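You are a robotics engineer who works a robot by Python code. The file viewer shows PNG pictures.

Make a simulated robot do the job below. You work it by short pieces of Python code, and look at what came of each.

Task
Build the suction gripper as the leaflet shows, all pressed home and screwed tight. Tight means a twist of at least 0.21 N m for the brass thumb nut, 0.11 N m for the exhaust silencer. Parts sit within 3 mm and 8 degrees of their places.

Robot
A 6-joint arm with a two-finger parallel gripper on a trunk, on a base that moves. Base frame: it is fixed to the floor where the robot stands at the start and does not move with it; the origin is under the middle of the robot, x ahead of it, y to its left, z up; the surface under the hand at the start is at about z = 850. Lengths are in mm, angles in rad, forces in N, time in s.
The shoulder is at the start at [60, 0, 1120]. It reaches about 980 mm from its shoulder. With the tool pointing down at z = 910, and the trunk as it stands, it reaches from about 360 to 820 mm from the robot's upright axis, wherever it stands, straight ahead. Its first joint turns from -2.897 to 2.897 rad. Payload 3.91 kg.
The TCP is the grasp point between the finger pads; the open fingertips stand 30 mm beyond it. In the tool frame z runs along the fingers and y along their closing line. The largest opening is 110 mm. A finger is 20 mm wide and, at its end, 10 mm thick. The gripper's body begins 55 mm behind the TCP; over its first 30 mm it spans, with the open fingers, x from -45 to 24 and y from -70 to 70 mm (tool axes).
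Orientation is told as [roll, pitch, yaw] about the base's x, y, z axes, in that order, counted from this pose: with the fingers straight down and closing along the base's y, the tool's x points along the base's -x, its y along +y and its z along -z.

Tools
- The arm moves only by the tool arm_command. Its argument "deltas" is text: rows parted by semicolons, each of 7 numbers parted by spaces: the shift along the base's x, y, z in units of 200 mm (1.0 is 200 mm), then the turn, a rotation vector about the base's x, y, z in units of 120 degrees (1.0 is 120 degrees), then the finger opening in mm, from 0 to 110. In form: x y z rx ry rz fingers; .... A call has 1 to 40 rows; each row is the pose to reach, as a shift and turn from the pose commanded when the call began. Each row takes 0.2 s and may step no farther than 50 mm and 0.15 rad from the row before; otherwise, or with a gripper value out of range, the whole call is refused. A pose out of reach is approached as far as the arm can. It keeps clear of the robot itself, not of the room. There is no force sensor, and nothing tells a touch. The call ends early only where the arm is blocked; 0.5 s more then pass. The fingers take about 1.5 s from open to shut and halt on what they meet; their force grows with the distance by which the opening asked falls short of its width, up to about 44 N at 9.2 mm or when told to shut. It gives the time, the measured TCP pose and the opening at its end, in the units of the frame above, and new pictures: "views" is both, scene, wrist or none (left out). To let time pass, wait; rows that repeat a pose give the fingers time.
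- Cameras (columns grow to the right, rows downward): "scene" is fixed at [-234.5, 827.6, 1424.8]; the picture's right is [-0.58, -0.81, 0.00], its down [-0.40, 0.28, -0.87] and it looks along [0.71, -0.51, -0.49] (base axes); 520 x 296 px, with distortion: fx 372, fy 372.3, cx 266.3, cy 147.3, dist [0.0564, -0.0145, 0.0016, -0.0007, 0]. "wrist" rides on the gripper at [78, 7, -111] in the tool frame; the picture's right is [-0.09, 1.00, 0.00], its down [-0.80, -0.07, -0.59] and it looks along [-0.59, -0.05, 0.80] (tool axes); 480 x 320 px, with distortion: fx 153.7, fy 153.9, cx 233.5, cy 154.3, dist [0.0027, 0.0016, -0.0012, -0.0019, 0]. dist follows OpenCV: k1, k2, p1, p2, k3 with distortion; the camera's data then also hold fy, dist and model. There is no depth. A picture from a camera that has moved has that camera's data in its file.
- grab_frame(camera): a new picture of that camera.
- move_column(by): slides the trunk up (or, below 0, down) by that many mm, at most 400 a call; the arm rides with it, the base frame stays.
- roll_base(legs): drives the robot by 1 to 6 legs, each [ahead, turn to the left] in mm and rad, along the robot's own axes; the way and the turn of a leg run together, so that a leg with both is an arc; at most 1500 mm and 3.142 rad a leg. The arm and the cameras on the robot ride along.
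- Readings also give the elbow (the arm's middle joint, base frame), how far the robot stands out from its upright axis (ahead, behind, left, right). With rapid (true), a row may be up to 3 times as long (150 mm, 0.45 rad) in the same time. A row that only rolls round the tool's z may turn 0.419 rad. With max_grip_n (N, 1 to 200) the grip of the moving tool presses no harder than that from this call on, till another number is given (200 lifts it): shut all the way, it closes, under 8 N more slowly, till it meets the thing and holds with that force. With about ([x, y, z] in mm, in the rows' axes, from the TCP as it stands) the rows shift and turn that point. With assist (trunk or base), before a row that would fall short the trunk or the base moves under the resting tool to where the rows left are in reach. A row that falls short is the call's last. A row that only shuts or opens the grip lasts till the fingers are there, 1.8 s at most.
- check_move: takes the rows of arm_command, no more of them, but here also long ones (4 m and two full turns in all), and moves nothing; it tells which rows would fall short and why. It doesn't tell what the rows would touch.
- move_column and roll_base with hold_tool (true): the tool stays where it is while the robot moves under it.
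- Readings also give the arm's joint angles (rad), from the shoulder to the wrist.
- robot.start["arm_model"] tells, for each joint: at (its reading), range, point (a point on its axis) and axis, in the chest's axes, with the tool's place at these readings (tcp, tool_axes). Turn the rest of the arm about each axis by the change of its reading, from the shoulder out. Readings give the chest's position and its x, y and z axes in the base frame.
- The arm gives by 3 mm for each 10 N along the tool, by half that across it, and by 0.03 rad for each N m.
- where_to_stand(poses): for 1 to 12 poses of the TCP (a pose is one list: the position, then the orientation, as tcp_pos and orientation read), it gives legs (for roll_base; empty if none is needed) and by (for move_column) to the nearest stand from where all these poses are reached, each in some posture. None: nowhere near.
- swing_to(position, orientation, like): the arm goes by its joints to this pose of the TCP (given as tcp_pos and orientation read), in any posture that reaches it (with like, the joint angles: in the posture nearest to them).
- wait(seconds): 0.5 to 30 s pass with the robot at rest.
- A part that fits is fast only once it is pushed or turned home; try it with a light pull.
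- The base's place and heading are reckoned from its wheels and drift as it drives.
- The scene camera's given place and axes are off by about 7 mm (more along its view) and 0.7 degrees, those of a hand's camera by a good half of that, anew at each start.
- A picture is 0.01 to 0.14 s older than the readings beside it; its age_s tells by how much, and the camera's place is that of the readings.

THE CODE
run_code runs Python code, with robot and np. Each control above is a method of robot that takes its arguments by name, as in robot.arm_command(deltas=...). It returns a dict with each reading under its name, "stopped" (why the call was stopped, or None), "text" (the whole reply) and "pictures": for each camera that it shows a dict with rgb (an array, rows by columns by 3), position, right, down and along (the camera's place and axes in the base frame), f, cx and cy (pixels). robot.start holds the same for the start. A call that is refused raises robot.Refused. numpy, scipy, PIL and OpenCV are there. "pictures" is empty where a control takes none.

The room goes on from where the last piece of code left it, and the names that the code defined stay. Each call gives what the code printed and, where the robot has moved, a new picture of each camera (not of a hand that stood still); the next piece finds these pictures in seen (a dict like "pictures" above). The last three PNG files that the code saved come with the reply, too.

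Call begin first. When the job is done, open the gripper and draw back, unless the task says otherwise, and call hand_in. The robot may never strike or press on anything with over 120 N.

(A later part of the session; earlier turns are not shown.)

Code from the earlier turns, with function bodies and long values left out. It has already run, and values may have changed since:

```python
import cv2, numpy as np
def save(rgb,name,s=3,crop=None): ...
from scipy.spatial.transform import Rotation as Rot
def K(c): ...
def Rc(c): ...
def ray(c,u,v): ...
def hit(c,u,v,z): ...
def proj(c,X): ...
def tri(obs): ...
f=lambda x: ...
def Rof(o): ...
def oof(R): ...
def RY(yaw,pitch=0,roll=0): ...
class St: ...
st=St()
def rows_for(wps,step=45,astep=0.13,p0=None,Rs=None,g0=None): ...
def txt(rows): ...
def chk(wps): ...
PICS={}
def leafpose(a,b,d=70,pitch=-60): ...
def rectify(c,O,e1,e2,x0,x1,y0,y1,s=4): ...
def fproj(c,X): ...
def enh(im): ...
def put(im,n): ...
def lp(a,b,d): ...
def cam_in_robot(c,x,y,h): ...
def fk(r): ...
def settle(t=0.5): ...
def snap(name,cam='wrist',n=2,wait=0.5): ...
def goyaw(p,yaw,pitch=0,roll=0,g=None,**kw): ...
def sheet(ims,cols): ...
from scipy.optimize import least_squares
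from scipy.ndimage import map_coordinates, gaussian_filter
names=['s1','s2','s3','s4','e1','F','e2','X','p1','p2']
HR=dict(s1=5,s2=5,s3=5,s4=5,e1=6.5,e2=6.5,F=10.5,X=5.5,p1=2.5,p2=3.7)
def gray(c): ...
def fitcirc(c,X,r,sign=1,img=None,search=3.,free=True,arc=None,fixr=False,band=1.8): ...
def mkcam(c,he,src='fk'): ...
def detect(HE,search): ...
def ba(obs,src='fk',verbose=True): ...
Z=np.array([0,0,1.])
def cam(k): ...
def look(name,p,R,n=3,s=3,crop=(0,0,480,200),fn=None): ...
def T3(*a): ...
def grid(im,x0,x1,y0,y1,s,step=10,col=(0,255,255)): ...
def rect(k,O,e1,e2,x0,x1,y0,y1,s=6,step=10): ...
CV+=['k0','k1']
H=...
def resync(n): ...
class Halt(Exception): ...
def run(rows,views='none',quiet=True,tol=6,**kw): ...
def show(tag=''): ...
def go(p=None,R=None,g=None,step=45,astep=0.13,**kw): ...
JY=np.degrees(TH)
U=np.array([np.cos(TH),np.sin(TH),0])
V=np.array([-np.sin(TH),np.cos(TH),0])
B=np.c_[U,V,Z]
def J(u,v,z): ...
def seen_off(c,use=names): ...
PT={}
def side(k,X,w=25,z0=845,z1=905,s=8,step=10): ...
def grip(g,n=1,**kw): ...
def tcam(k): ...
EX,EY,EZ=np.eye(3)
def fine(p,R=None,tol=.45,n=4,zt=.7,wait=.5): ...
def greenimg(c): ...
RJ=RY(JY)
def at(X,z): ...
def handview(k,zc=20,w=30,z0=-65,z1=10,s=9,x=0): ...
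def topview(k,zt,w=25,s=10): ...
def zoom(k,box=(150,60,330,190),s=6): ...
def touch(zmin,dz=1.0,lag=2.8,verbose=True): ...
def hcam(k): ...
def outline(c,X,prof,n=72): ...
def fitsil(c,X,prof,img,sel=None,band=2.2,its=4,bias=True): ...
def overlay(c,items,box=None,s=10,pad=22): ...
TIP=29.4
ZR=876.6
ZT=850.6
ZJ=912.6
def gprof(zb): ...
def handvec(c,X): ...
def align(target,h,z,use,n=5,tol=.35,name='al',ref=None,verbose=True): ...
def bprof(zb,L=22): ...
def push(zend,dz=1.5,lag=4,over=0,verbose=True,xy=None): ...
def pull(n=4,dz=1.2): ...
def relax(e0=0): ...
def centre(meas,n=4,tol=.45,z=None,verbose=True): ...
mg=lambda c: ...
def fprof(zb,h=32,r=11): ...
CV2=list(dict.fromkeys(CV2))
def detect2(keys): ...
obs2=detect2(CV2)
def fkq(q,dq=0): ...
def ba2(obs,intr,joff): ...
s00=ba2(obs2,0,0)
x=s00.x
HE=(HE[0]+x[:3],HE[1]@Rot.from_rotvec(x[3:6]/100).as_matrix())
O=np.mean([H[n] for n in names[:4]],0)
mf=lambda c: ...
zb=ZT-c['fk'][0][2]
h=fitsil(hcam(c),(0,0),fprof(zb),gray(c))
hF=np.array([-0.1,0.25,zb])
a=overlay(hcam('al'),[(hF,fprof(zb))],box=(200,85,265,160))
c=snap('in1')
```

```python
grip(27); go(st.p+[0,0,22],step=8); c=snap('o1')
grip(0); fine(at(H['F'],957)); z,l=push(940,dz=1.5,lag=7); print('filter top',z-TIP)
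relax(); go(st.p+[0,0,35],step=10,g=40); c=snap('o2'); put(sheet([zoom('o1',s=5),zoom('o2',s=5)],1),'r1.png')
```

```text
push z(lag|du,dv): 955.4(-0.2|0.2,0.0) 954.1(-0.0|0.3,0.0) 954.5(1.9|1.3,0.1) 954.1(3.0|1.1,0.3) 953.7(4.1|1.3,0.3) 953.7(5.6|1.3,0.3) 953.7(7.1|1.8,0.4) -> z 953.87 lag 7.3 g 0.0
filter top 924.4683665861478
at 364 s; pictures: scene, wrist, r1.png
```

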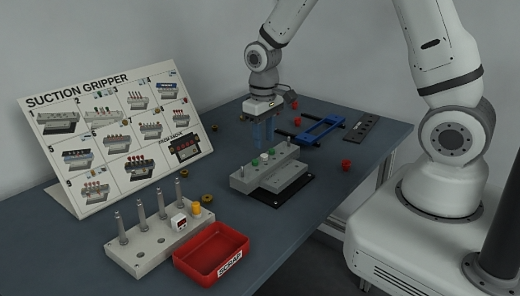

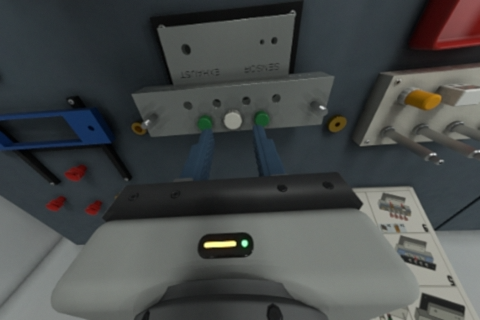

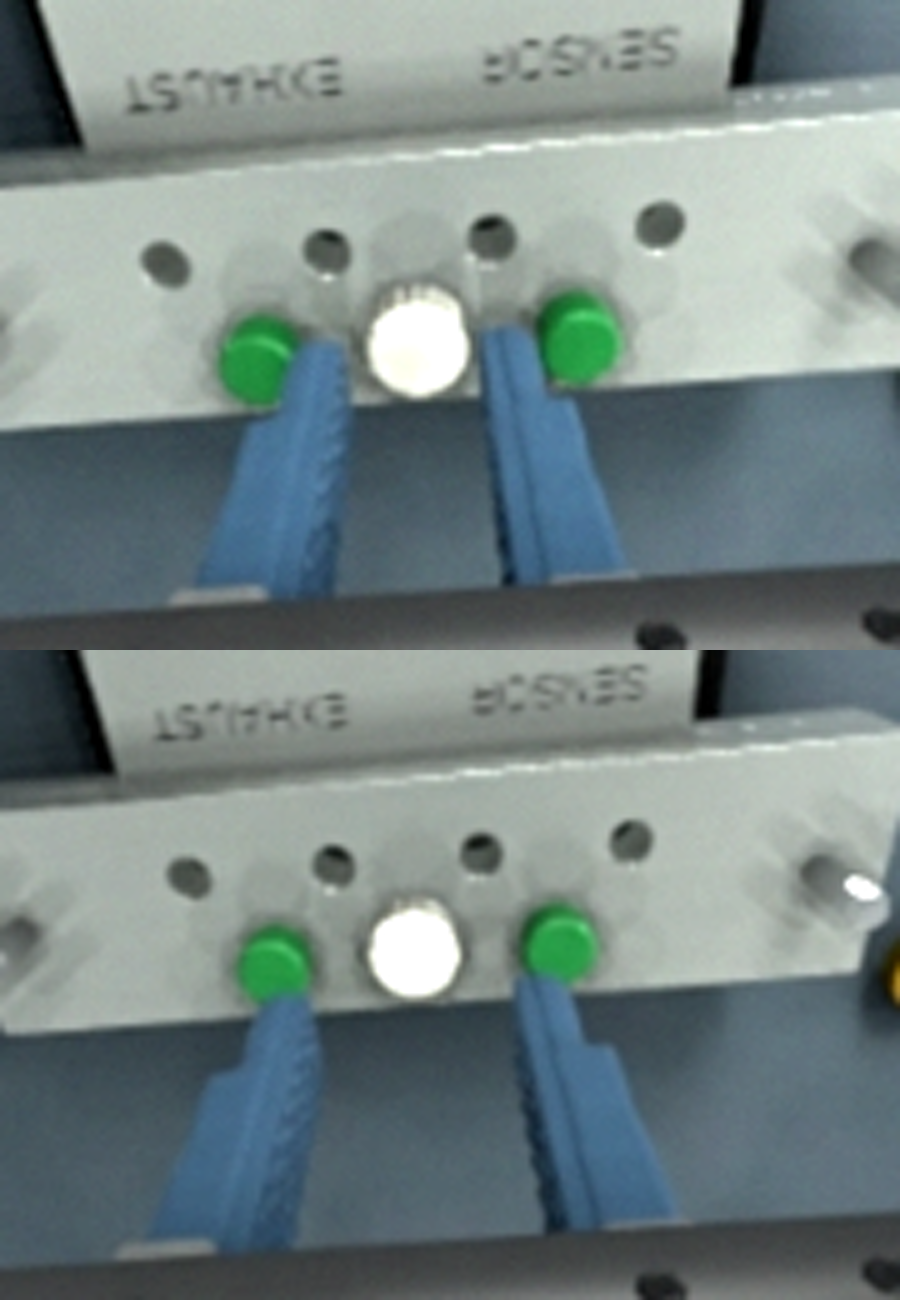

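```python
for k in('c0','c5','c3'):
    print(k,[ (d,(fitcirc(cam(k),at(H['F'],ZJ-d),11.3,search=0,arc=a,fixr=True)[0]-H['F']).round(1)[:2].tolist()) for d in(18,22,26) for a in [(lambda t:(t-45,t+45))(np.degrees(np.arctan2(*(H['F']-cam(k)['position'])[[1,0]])))]])
TS=[hit(cam('ot'),f(u),f(v),957.5) for u,v in[(433,157),(610,138),(794,120),(988,96)]]
print(TS,np.diff(TS,axis=0)@B)
go(at(st.p,1015),g=26); go(at(TS[0],1015)); fine(at(TS[0],995)); c=snap('t0')
go(st.p-[0,0,50],step=12); fine(at(TS[0],945)); c=snap('t1',n=3); show()
def hside(k,z0=-100,z1=25,w=20,s=7): return rect(hcam(k),[0,0,0],-EY,EZ,-w,w,z0,z1,s,10)
put(sheet([hside('t1'),zoom('t1',(190,80,280,190),8)],2),'r1.png')
```

```text
c0 [(18, [-0.8, -0.7]), (22, [0.6, -0.2]), (26, [2.0, 0.3])]
c5 [(18, [0.4, -0.9]), (22, [-0.3, -0.1]), (26, [-1.0, 0.6])]
c3 [(18, [-0.8, -1.2]), (22, [-0.3, 0.1]), (26, [0.2, 1.4])]
[array([451.36, 603.17, 957.5 ]), array([436.2 , 651.08, 957.5 ]), array([421.52, 699.21, 957.5 ]), array([405.87, 747.55, 957.5 ])] [[-0.17 50.25  0.  ]
 [ 0.35 50.32  0.  ]
 [-0.52 50.81  0.  ]]
 t 374.5 fk [451.05 603.31 944.99] err [ 0.37 -0.71 -0.42] rot [-0.19  0.07  0.29] g 26.4
at 375 s; pictures: scene, wrist, r1.png
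```

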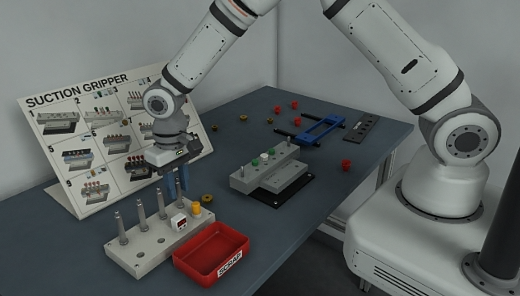

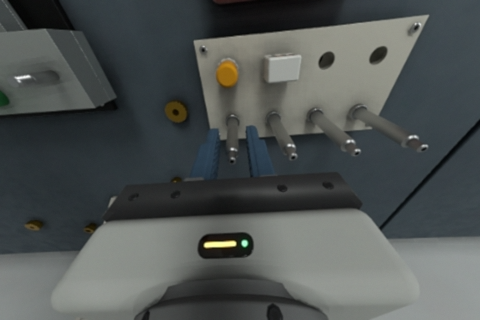

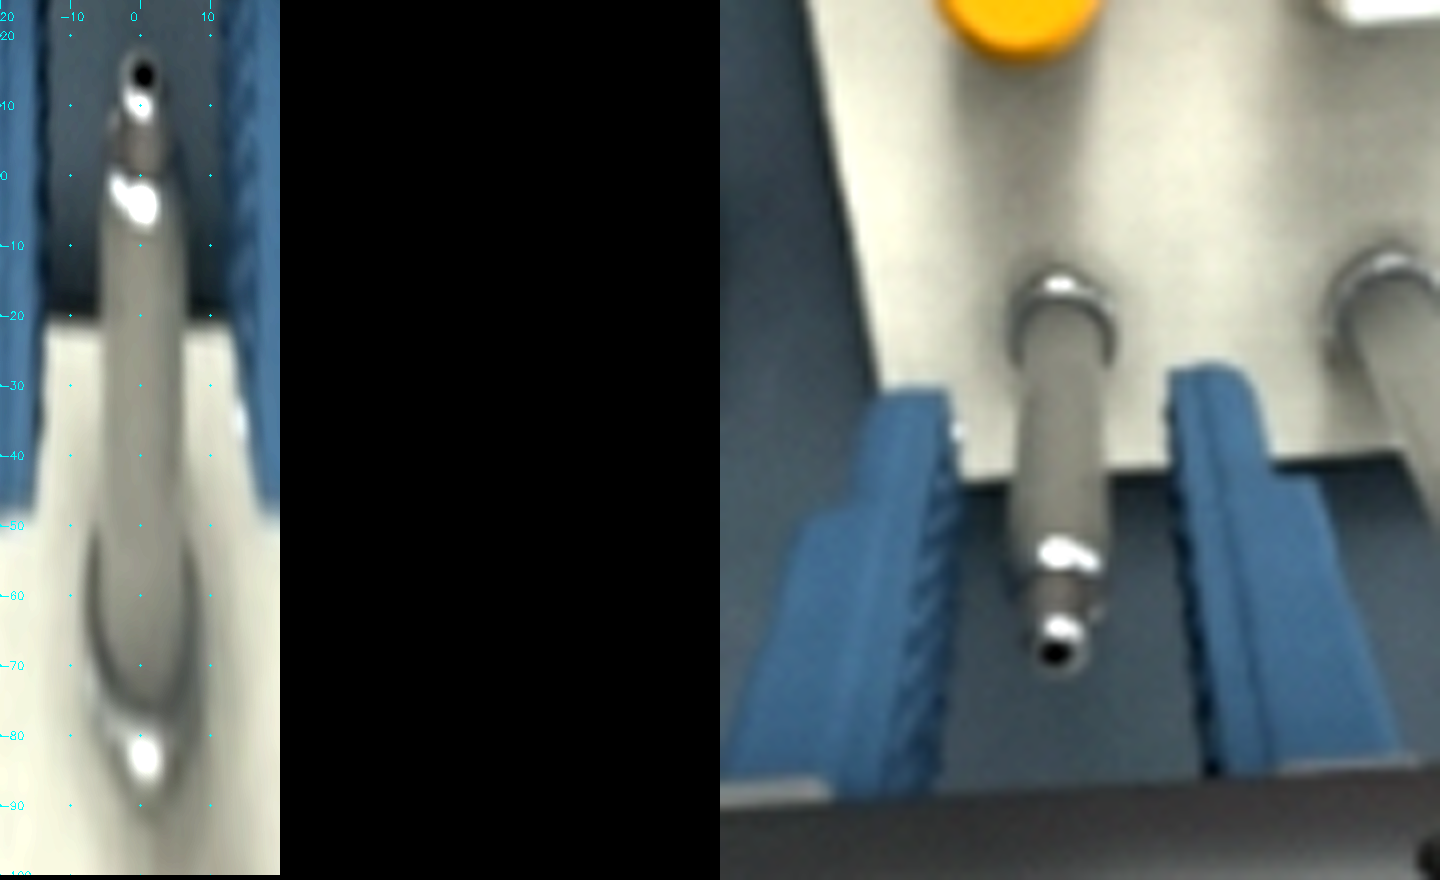

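```python
def darkspot(c,u,v,w=2):
    G=gray(c); u0,v0=int(round(u)),int(round(v)); sub=G[v0-w:v0+w+1,u0-w:u0+w+1]
    big=cv2.resize(G[v0-6:v0+7,u0-6:u0+7],None,fx=10,fy=10,interpolation=cv2.INTER_CUBIC)
    a=big[65-w*10:65+w*10,65-w*10:65+w*10]; j,i=np.unravel_index(a.argmin(),a.shape)
    return u0+(i+.5-w*10)/10,v0+(j+.5-w*10)/10
for i,X in enumerate(TS):
    ob=[]
    for k in('ot','t1','t0'):
        c=cam(k); u,v=fproj(c,at(X,958.5))[0]; ob.append((c,*darkspot(c,u,v)))
    print(i,*tri(ob))
go(st.p-.5*V)
grip(0,max_grip_n=200); c=snap('hta'); show(); zg=c['fk'][0][2]
go(st.p+[0,0,12],step=3); settle(); show(); go(st.p+[0,0,25],step=8); c=snap('htb',n=3); show()
s=snap('sg','scene',n=4,wait=0)
put(sheet([hside('hta',-120),hside('htb',-120),zoom('htb',(200,70,270,190),8)],3),'r1.png'); save(enh(s['rgb']),'r2.png',8,(140,130,230,220))
```

```text
0 [451.6  603.   958.11] [[-0.2, -0.1], [0.1, -0.5], [0.0, 0.4]]
1 [436.24 650.78 958.61] [[-0.3, 0.2], [0.1, -0.5], [0.2, 0.2]]
2 [421.22 698.65 958.69] [[-0.6, 0.6], [0.3, -0.5], [0.4, 0.1]]
3 [406.37 746.71 958.55] [[-1.1, 0.9], [0.6, -0.5], [0.6, 0.1]]
 t 376.1 fk [451.04 602.03 944.17] err [ 0.2  -1.51 -1.24] rot [-0.18  0.17  0.2 ] g 10.9
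 t 377.8 fk [451.67 602.73 955.68] err [ 0.84 -0.81 -1.73] rot [-0.23  0.2   0.2 ] g 10.9
 t 379.4 fk [449.33 603.05 982.4 ] err [-1.51 -0.49 -0.01] rot [-0.2   0.06  0.28] g 10.9
at 379 s; pictures: scene, wrist, r1.png, r2.png
```

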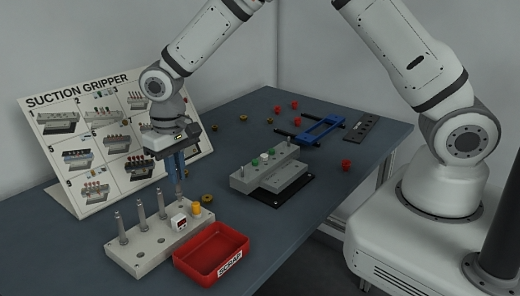

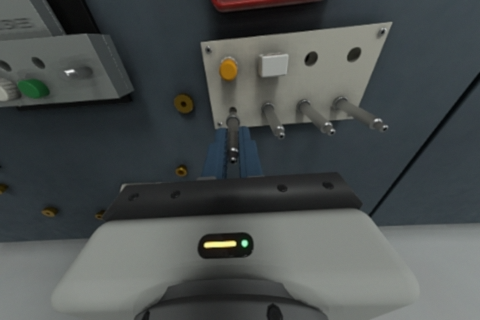

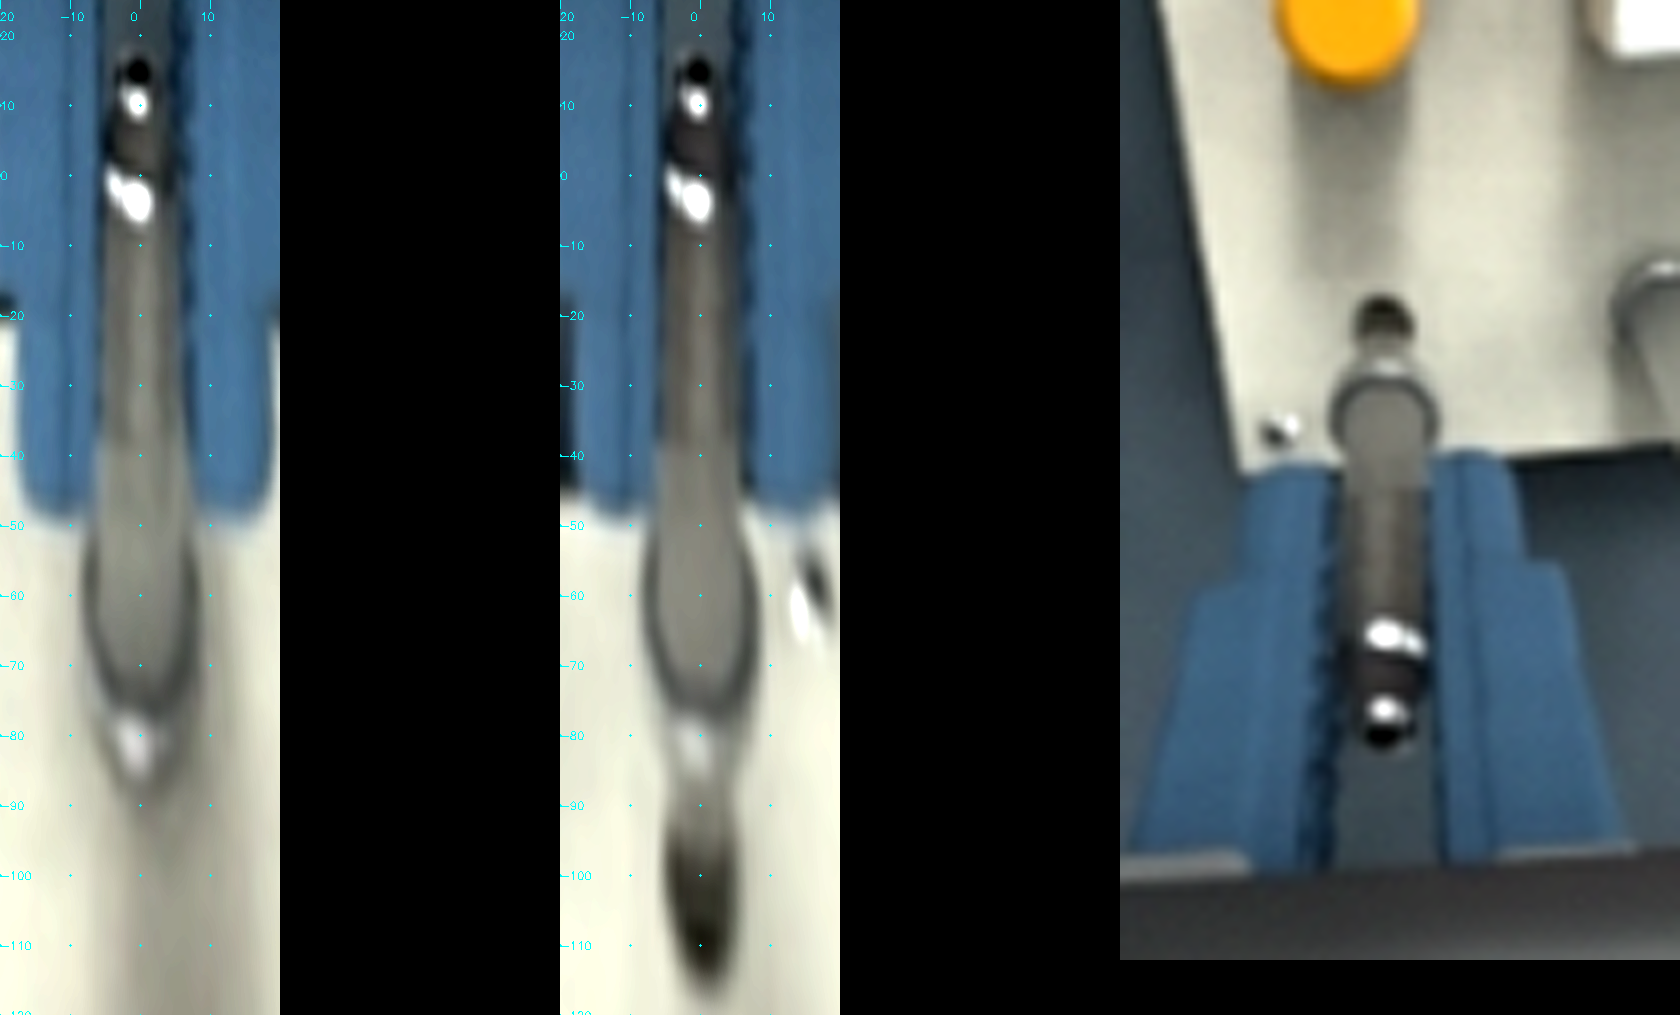

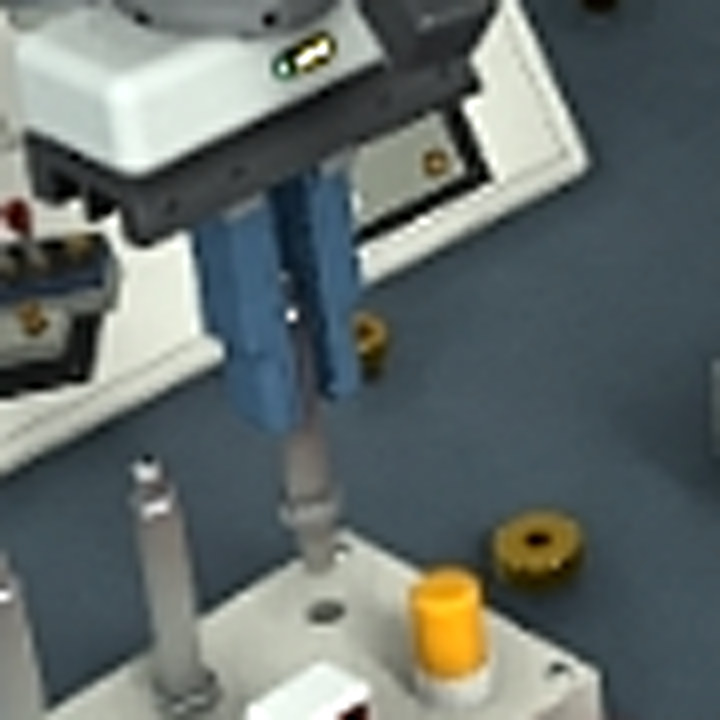

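```python
zb=ZR-zg; print(zb)
Xh=fitcirc(cam('htb'),at(TS[0],ZR),5,arc=(JY+100,JY+260),fixr=True); print('rack hole',Xh,handvec(PICS['hta'],Xh[0]))
hT=np.array([0,0.2,zb-20])
go(at(st.p,1060),step=30); go(at(H['s1'],1060)); zh=ZJ-zb+20+4
go(at(H['s1'],zh+9),step=20); go(at(H['s1'],zh),step=4)
e=align(H['s1'],hT,zh,['s2','s3','s4','X','p1','p2'],tol=.45)
def tprof(zb): return [(4.8,zb-20),(8,zb),(8,zb+4)]
a=overlay(hcam('al'),[(hT,tprof(zb))],box=(205,90,260,140),s=12)
z,l=push(ZJ-zb+.5,lag=4.5)
c=snap('in1'); put(sheet([a,zoom('in1',(190,80,280,190),6)],2),'r1.png'); print('seat at',ZJ-zb)
```

```text
-67.57237622213154
rack hole (array([450.83, 602.69, 876.6 ]), 5, np.float64(0.10099844807703408), np.float64(25.478074808309685)) [  0.25   0.84 -67.57]
align 0 n 6 off [-0.24 -0.17] err [0.09 0.35] z 1003.0 rot [-0.21  0.14  0.26]
push z(lag|du,dv): 1002.2(0.7|0.4,-0.0) 1000.5(0.5|-0.1,0.0) 998.9(0.3|-0.4,0.3) 999.3(2.3|0.6,0.3) 996.6(1.1|0.3,0.2) 994.8(0.8|0.2,0.0) 993.2(0.7|-0.1,0.4) 991.7(0.7|0.3,0.0) 990.7(1.2|-0.3,0.3) 988.6(0.6|-0.8,0.3) 988.2(1.7|0.3,0.0) 985.4(0.4|-1.0,-0.2) 984.7(1.1|-0.0,0.3) 982.3(0.3|0.4,-0.0) 982.3(1.8|0.4,-0.2) 980.2(1.2|0.3,0.3) -> z 980.19 lag 1.2 g 10.9
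seat at 980.1723762221316
at 394 s; pictures: scene, wrist, r1.png
```

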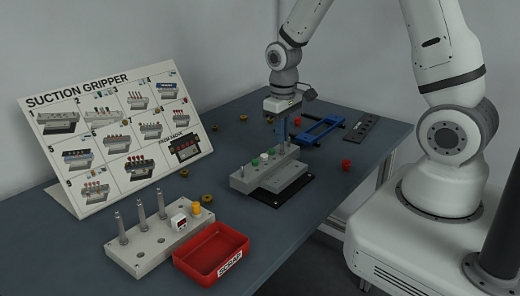

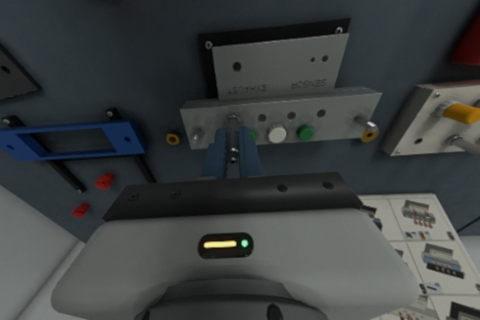

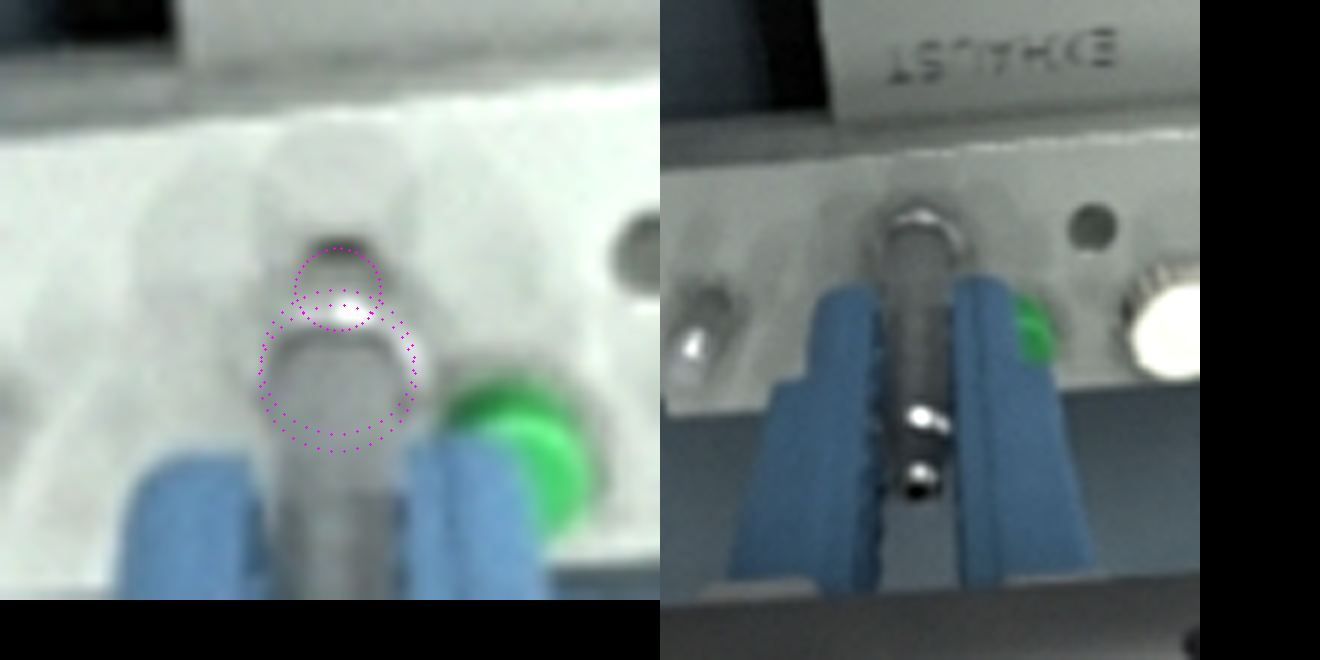

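```python
z,l=push(970,dz=1.2,lag=5.5); c=snap('in2')
relax(); show(); pull(4); c=snap('in3')
put(sheet([hside('htb'),hside('in2'),hside('in3')],3),'r1.png')
```

```text
push z(lag|du,dv): 980.2(1.2|0.0,0.0) 980.2(2.4|0.2,-0.0) 980.2(3.6|0.2,0.1) 979.7(4.3|0.0,-0.5) 979.7(5.5|0.0,-0.5) -> z 979.73 lag 5.5 g 10.9
 t 398.4 fk [465.6  294.24 980.55] err [-0.19 -0.26  0.82] rot [-0.12  0.1   0.23] g 10.9
pull cmd/fk: 980.9/980.5 982.1/981.8 983.3/983.0 984.5/984.3
at 403 s; pictures: scene, wrist, r1.png
```

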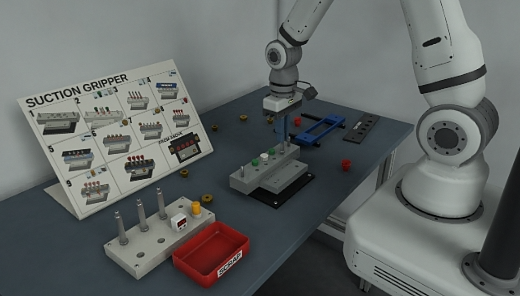

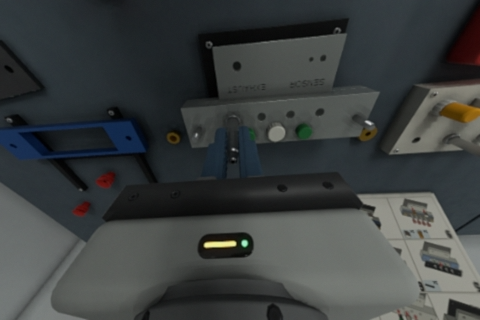

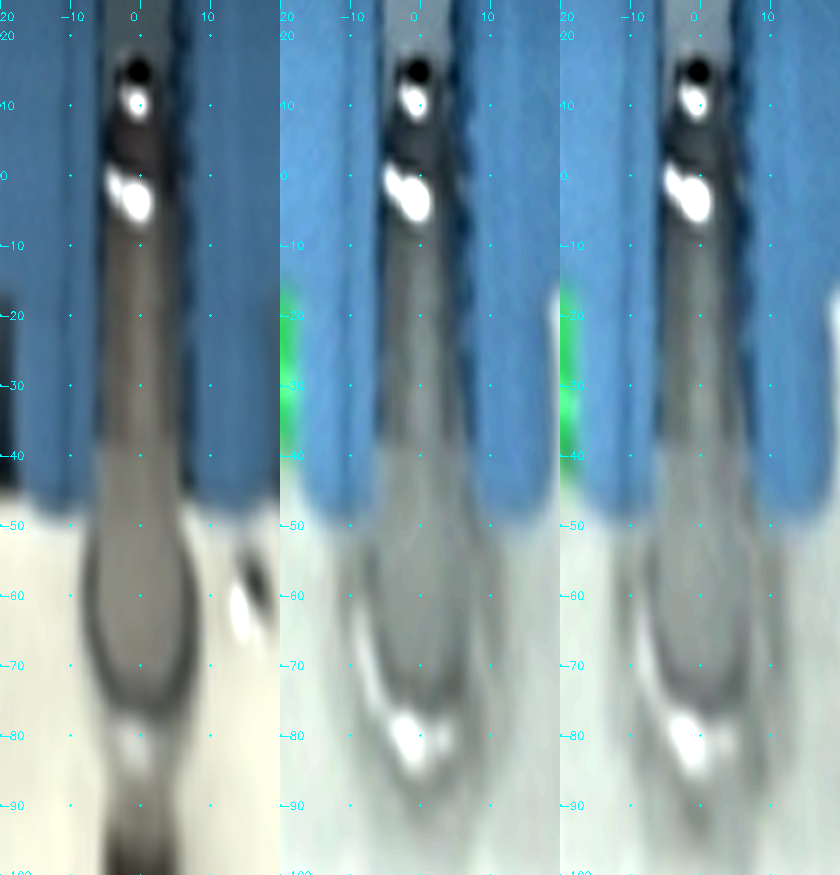

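```python
z,l=push(970,dz=1.5,lag=3); relax()
grip(22); go(st.p+[0,0,20],step=8); go(at(st.p,1045),step=15); c=snap('o1')
def tipmeas(c,zt=958.6):
    hc=hcam(c); z=zt-c['fk'][0][2]; u,v=fproj(hc,[0,0,z])[0]; u,v=darkspot(c,u,v,3); return hit(hc,u,v,z)[:2]
def pick_stem(i):
    go(at(st.p,max(1045,st.p[2])),g=26); go(at(TS[i],1045)); fine(at(TS[i],995),tol=.8)
    go(st.p-[0,0,50],step=12); centre(tipmeas,z=944.5,tol=.6,n=3)
    grip(0,max_grip_n=200); c=snap('hta'); show(); zg=c['fk'][0][2]
    if not 10<st.last['grip_width']<12: raise Halt('grip')
    go(st.p+[0,0,21],step=3); go(st.p+[0,0,16],step=8); c=snap('htb',n=3); show()
    Xh=fitcirc(cam('htb'),at(TS[i],ZR),5,arc=(JY+100,JY+260),fixr=True); hv=handvec(PICS['hta'],Xh[0])
    tp=tipmeas(c,958.6-zg+c['fk'][0][2]); print('rack hole in hand',hv,'tip',tp)
    return np.array([(hv[0]+tp[0])/2,0.2,ZR-zg-20])
def put_stem(n,hT,use):
    zb=hT[2]+20; zh=ZJ-zb+24
    go(at(st.p,1095),step=30); go(at(H[n],1095)); go(at(H[n],1030),step=25); go(at(H[n],zh+9),step=10); go(at(H[n],zh),step=4)
    e=align(H[n],hT,zh,use,tol=.5)
    z,l=push(970,lag=5); print('seat at',ZJ-zb)
    if z>ZJ-zb+1.3: raise Halt('not seated')
    relax(); grip(22); go(st.p+[0,0,20],step=8); go(at(st.p,1045),step=15); snap('o1')
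hT=pick_stem(1)
put(sheet([zoom('o1',s=5),hside('htb')],2),'r1.png')
```

```text
push z(lag|du,dv): 982.2(-0.6|-0.7,0.8) 981.0(-0.3|-0.1,0.8) 980.1(0.3|-1.1,-0.4) 980.1(1.8|-1.1,-0.4) 980.1(3.3|-0.7,-0.5) -> z 979.73 lag 2.9 g 10.9
centre 0 [ 1.57 -0.58] z 943.7
centre 1 [ 0.15 -0.45] z 944.6
centre 2 [-0.45  0.18] z 944.6
 t 421.3 fk [436.77 651.06 944.55] err [-0.44 -0.27 -0.49] rot [-0.11  0.08  0.32] g 10.8
 t 424.3 fk [436.99 651.33 981.16] err [-0.22  0.   -0.88] rot [-0.15  0.12  0.2 ] g 10.8
rack hole in hand [ -1.31   0.24 -67.96] tip [-0.55  0.19]
at 424 s; pictures: scene, wrist, r1.png
```

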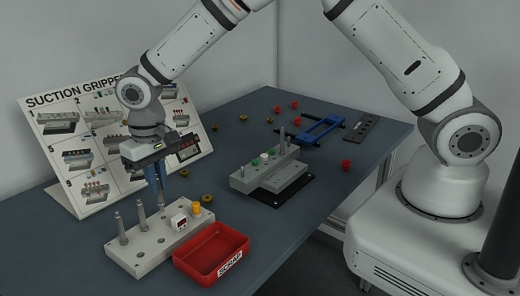

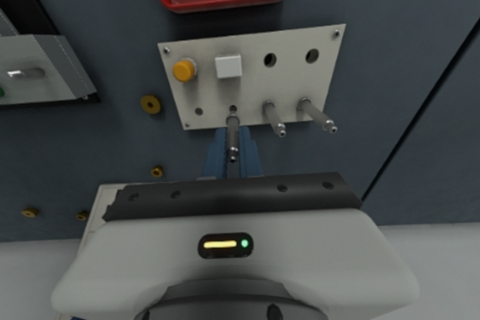

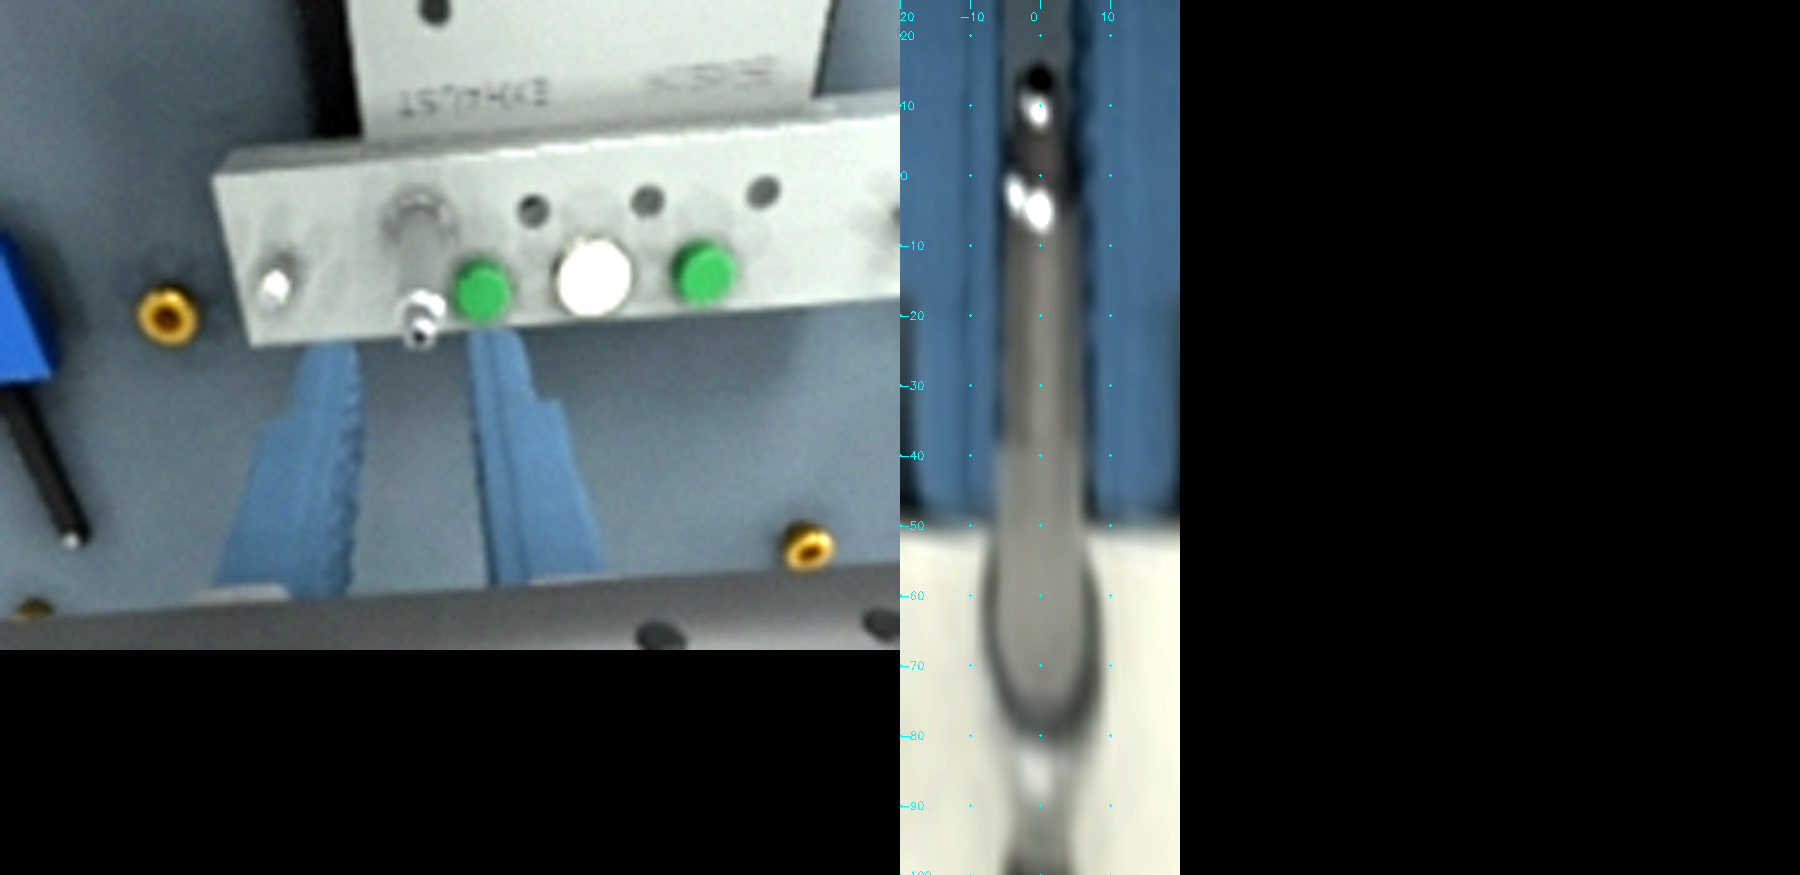

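```python
def ringz(k):
    im=rectify(hcam(k),np.zeros(3),-EY,EZ,-2,2,-90,-66,10).astype(float).mean((1,2)); return -66-gaussian_filter(im,3).argmin()/10
PICS['stemref']=PICS['htb']; zr2=ringz('htb'); print(zr2); zb2=hT[2]+20
def stemx(k,zb): return -1.2+(ringz(k)-zr2-(zb-zb2)*1.1)*.385
hT[0]=-1.25
put_stem('s2',hT,['s3','s4','X','p1','p2'])
hT=pick_stem(2); print(hT,stemx('htb',hT[2]+20))
put(sheet([zoom('o1',s=5),hside('htb')],2),'r1.png')
```

```text
-78.4
align 0 n 5 off [-0.55 -0.01] err [1.32 1.53] z 1003.8 rot [-0.16  0.14  0.34]
align 1 n 5 off [0.09 0.63] err [ 0.23 -0.54] z 1004.3 rot [-0.11  0.1   0.29]
align 2 n 5 off [0.07 0.6 ] err [ 0.21 -0.57] z 1004.3 rot [-0.11  0.1   0.29]
align 3 n 5 off [ 0.15 -0.05] err [-0.53  0.38] z 1003.9 rot [-0.11  0.1   0.18]
align 4 n 5 off [0.51 0.4 ] err [0.78 0.05] z 1004.8 rot [-0.09  0.05  0.29]
push z(lag|du,dv): 1002.0(-1.4|0.3,-0.9) 1001.1(-0.7|0.8,-0.1) 999.4(-0.9|0.1,-0.1) 998.1(-0.7|0.1,-1.2) 996.0(-1.3|-0.7,-0.8) 994.8(-1.0|-0.3,-0.8) 994.0(-0.4|-0.3,-0.8) 992.7(-0.1|0.1,-0.1) 991.1(-0.2|0.2,0.0) 989.6(-0.2|0.5,-0.1) 987.5(-0.8|-0.4,-0.1) 986.3(-0.5|0.2,-0.1) 984.6(-0.8|-0.6,-0.6) 982.7(-1.1|-0.8,-0.1) 980.6(-1.7|-0.5,-0.1) 979.8(-1.0|-0.3,-0.1) 979.8(0.5|-0.3,-0.1) 980.1(2.3|1.0,-0.5) 979.3(3.0|0.3,-0.6) 979.7(4.9|1.3,-0.3) 979.7(6.4|1.3,-0.5) -> z 979.28 lag 6.0 g 10.8
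seat at 980.5540712559159
centre 0 [-1.03 -1.76] z 945.1
centre 1 [-0.97  0.24] z 943.0
centre 2 [0.71 0.74] z 944.9
 t 460.9 fk [421.33 697.9  944.87] err [ 0.27 -0.81 -0.37] rot [-0.11  0.18  0.35] g 11.0
 t 464.2 fk [421.44 698.1  981.39] err [ 0.38 -0.61 -0.85] rot [-0.16  0.21  0.25] g 10.9
rack hole in hand [ -0.59   0.22 -68.27] tip [-0.19  0.24]
[ -0.39   0.2  -88.27] -0.33470596898984006
at 464 s; pictures: scene, wrist, r1.png
```

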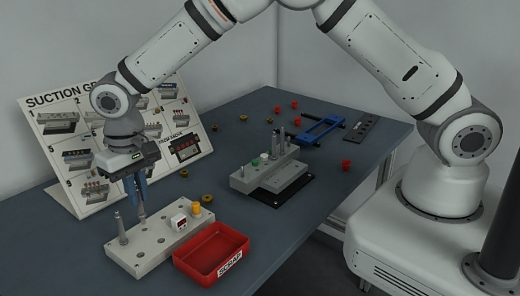

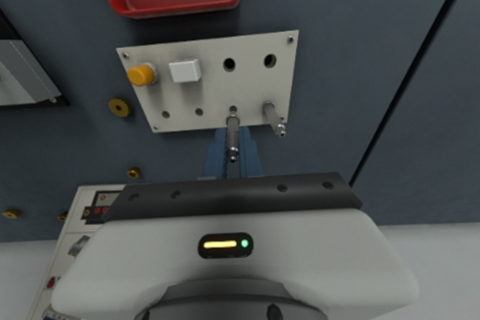

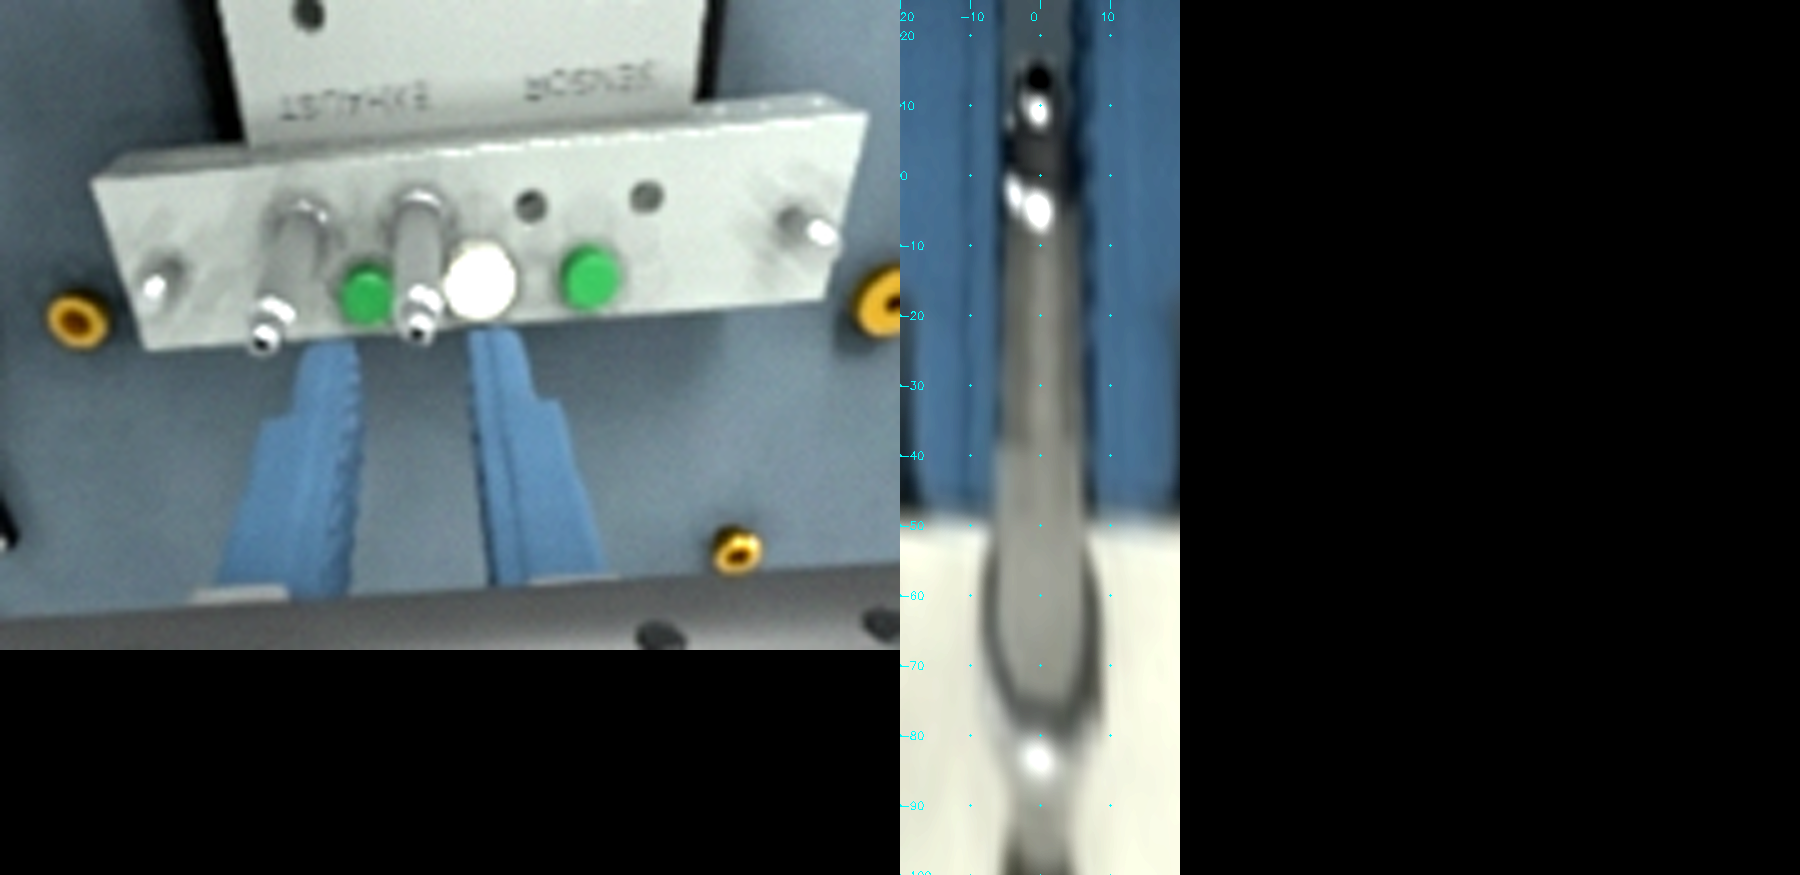

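```python
hT[0]=-.45
put_stem('s3',hT,['s4','X','p1','p2'])
hT=pick_stem(3); sx=stemx('htb',hT[2]+20); print(hT,sx); hT[0]=(hT[0]+sx)/2
put_stem('s4',hT,['X','p1','p2'])
look('st_over',J(79,-7,1040),RJ,fn='r1.png')
```

```text
align 0 n 4 off [-0.27  0.14] err [0.21 1.31] z 1003.9 rot [-0.14  0.14  0.29]
align 1 n 4 off [-0.57 -0.34] err [0.7  0.52] z 1004.5 rot [-0.17  0.19  0.29]
align 2 n 4 off [-0.34 -0.08] err [-0.24 -0.21] z 1004.4 rot [-0.14  0.14  0.41]
push z(lag|du,dv): 1002.3(-0.6|-0.4,-0.1) 1000.8(-0.6|-0.3,0.8) 999.4(-0.5|-0.2,-0.0) 998.2(-0.3|-0.2,-0.0) 996.6(-0.3|-0.0,0.0) 995.4(-0.1|0.2,0.0) 993.2(-0.7|-0.5,-0.1) 992.0(-0.4|0.2,0.0) 989.9(-1.0|-0.5,-0.1) 989.1(-0.4|-0.1,-0.0) 987.6(-0.3|-0.2,-0.0) 985.9(-0.5|-0.1,-0.0) 984.2(-0.7|-0.5,-0.1) 982.9(-0.6|-0.4,0.5) 981.3(-0.6|-0.2,-0.0) 980.9(0.5|-0.2,-0.1) 980.9(2.0|0.1,0.5) 980.1(2.6|-0.2,0.7) 980.1(4.1|-0.0,1.1) 980.1(5.7|0.7,0.8) -> z 980.10 lag 5.7 g 10.9
seat at 980.8699957683366
centre 0 [ 0.39 -2.34] z 945.9
centre 1 [-0.1  -0.44] z 945.6
centre 2 [0.16 0.21] z 944.0
 t 498.6 fk [407.51 745.74 943.32] err [ 0.6  -0.9  -0.68] rot [-0.12  0.17  0.19] g 10.4
 t 501.7 fk [406.73 744.46 979.45] err [-0.18 -2.18 -1.56] rot [-0.21  0.24  0.19] g 10.4
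rack hole in hand [ -1.79   0.15 -66.73] tip [-0.8  0.3]
[ -1.29   0.2  -86.72] -1.027694642123191
align 0 n 3 off [-0.87 -0.18] err [1.62 1.19] z 1002.1 rot [-0.15  0.26  0.2 ]
align 1 n 3 off [-0.59  0.19] err [0.17 0.31] z 1003.3 rot [-0.1   0.16  0.2 ]
push z(lag|du,dv): 1001.6(-0.2|-0.0,0.8) 1000.1(-0.2|0.1,0.9) 998.5(-0.4|0.5,0.7) 997.2(-0.1|0.8,0.8) 995.0(-0.8|0.1,0.6) 994.6(0.3|0.5,1.0) 993.8(1.0|0.3,0.9) 991.6(0.3|0.0,0.9) 990.4(0.5|0.3,0.9) 988.7(0.4|0.9,0.2) 986.9(0.1|0.4,0.1) 985.5(0.1|0.5,0.1) 983.8(-0.0|0.8,0.2) 982.5(0.2|1.0,0.2) 980.7(-0.1|-0.5,1.0) 979.1(-0.3|-0.1,0.6) 979.1(1.2|-0.1,0.8) 979.5(3.2|0.8,1.0) 979.1(4.3|0.7,1.0) 979.1(5.8|1.1,1.1) -> z 979.11 lag 5.8 g 10.4
seat at 979.3245679687301
at 526 s; pictures: scene, wrist, r1.png
```

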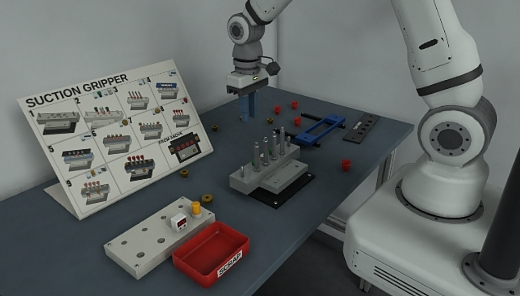

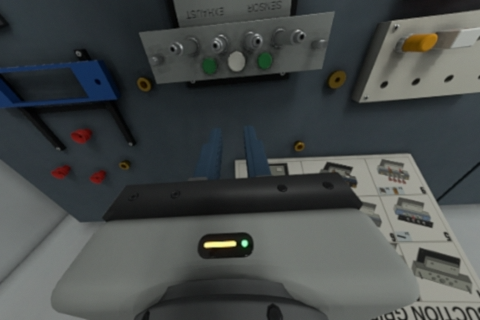

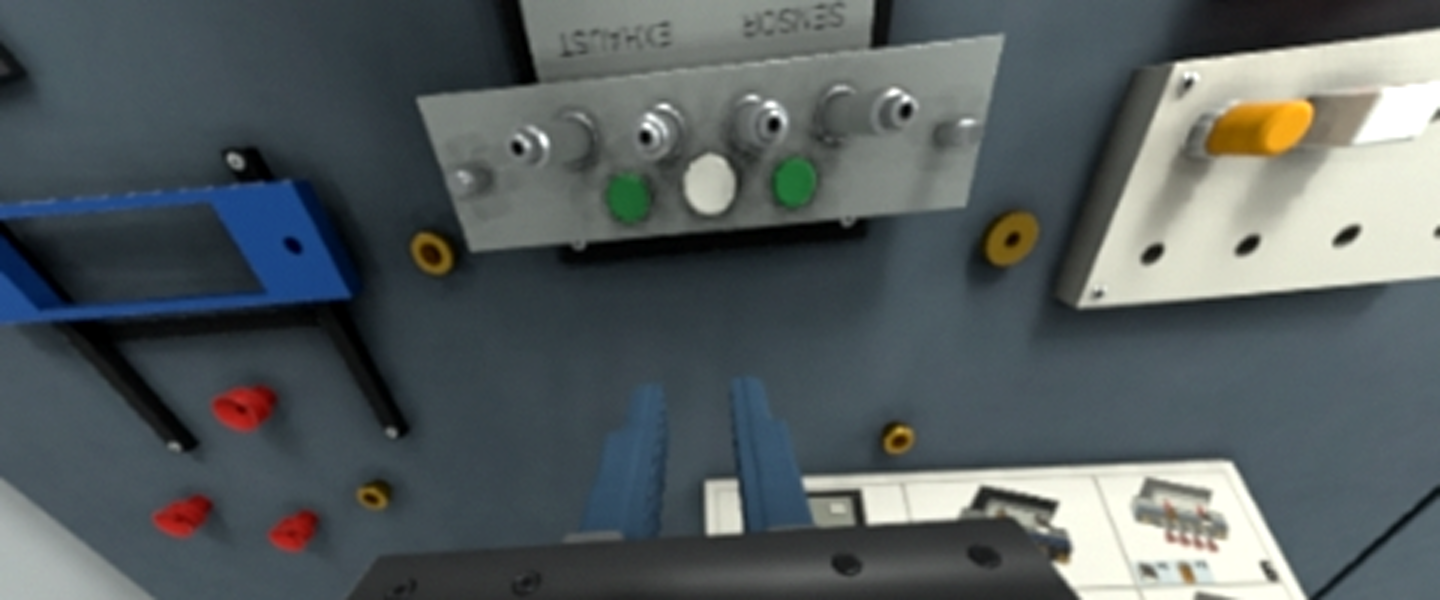

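```python
for n in('s1','s2','s3','s4'):
    c=cam('st_over'); u,v=darkspot(c,*fproj(c,at(H[n],994.6))[0],3); print(n,(hit(c,u,v,994.6)-H[n])@B)
def blueimg(c): x=c['rgb'].astype(float); return x[...,2]-x[...,0]
for n in('bl1','bl2'):
    ob=[]
    for k in('m3','m5','m4','st_over'):
        c=cam(k); u,v=fproj(c,PT[n])[0]
        if not(5<u<475 and 5<v<170): continue
        X,r,rms,q=fitcirc(c,PT[n],4.4,img=c['rgb'][...,2].astype(float)); ob.append((c,*fproj(c,X)[0])); print(n,k,X,round(r,2),round(rms,2))
    X,e=tri(ob); print(X,e); PT[n]=X
BC=(PT['bl1']+PT['bl2'])/2; BV=PT['bl2']-PT['bl1']; print(np.linalg.norm(BV)); BV[2]=0;BV/=np.linalg.norm(BV); BU=np.cross(BV,Z); print(BC,np.degrees(np.arctan2(BU[1],BU[0])))
put(rect('m3',BC,-BV,BU,-130,130,-50,50,5.5),'r1.png')
put(np.vstack([rect('c0',at(O,ZJ),-V,U,-130,130,-30,50,5.5),rect('c3',at(O,ZJ),-V,U,-130,130,-30,50,5.5)]),'r2.png')
put(sheet([side('k1',J(10,100,0),z0=900,z1=960),side('d3',J(10,-100,0),z0=900,z1=960),side('d7',J(10,-100,0),z0=900,z1=960),side('c13',J(10,100,0),z0=900,z1=960)],4),'r3.png')
```

```text
s1 [-0.29 -0.27 81.98]
s2 [ 0.53  0.24 82.03]
s3 [ 0.    0.34 82.17]
s4 [ 0.33  0.28 82.24]
bl1 m3 [610.95 -53.76 877.83] 4.14 0.11
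bl1 m5 [609.64 -53.67 877.83] 4.13 0.16
bl1 m4 [611.09 -54.09 877.83] 3.64 0.12
[610.99 -54.09 877.26] [[-0.1, -0.1], [0.1, 0.3], [-0.0, -0.2]]
bl2 m3 [552.14 136.05 877.44] 4.27 0.12
bl2 m5 [550.76 136.2  877.44] 3.67 0.22
bl2 m4 [552.1  136.23 877.44] 3.91 0.13
bl2 st_over [551.34 137.56 877.44] 4.07 0.1
[551.98 136.58 876.54] [[0.1, -0.2], [0.1, 0.2], [-0.2, -0.3], [-0.2, 0.1]]
199.58745437207682
[581.49  41.25 876.9 ] 17.196083253691963
at 526 s; pictures: r1.png, r2.png, r3.png
```

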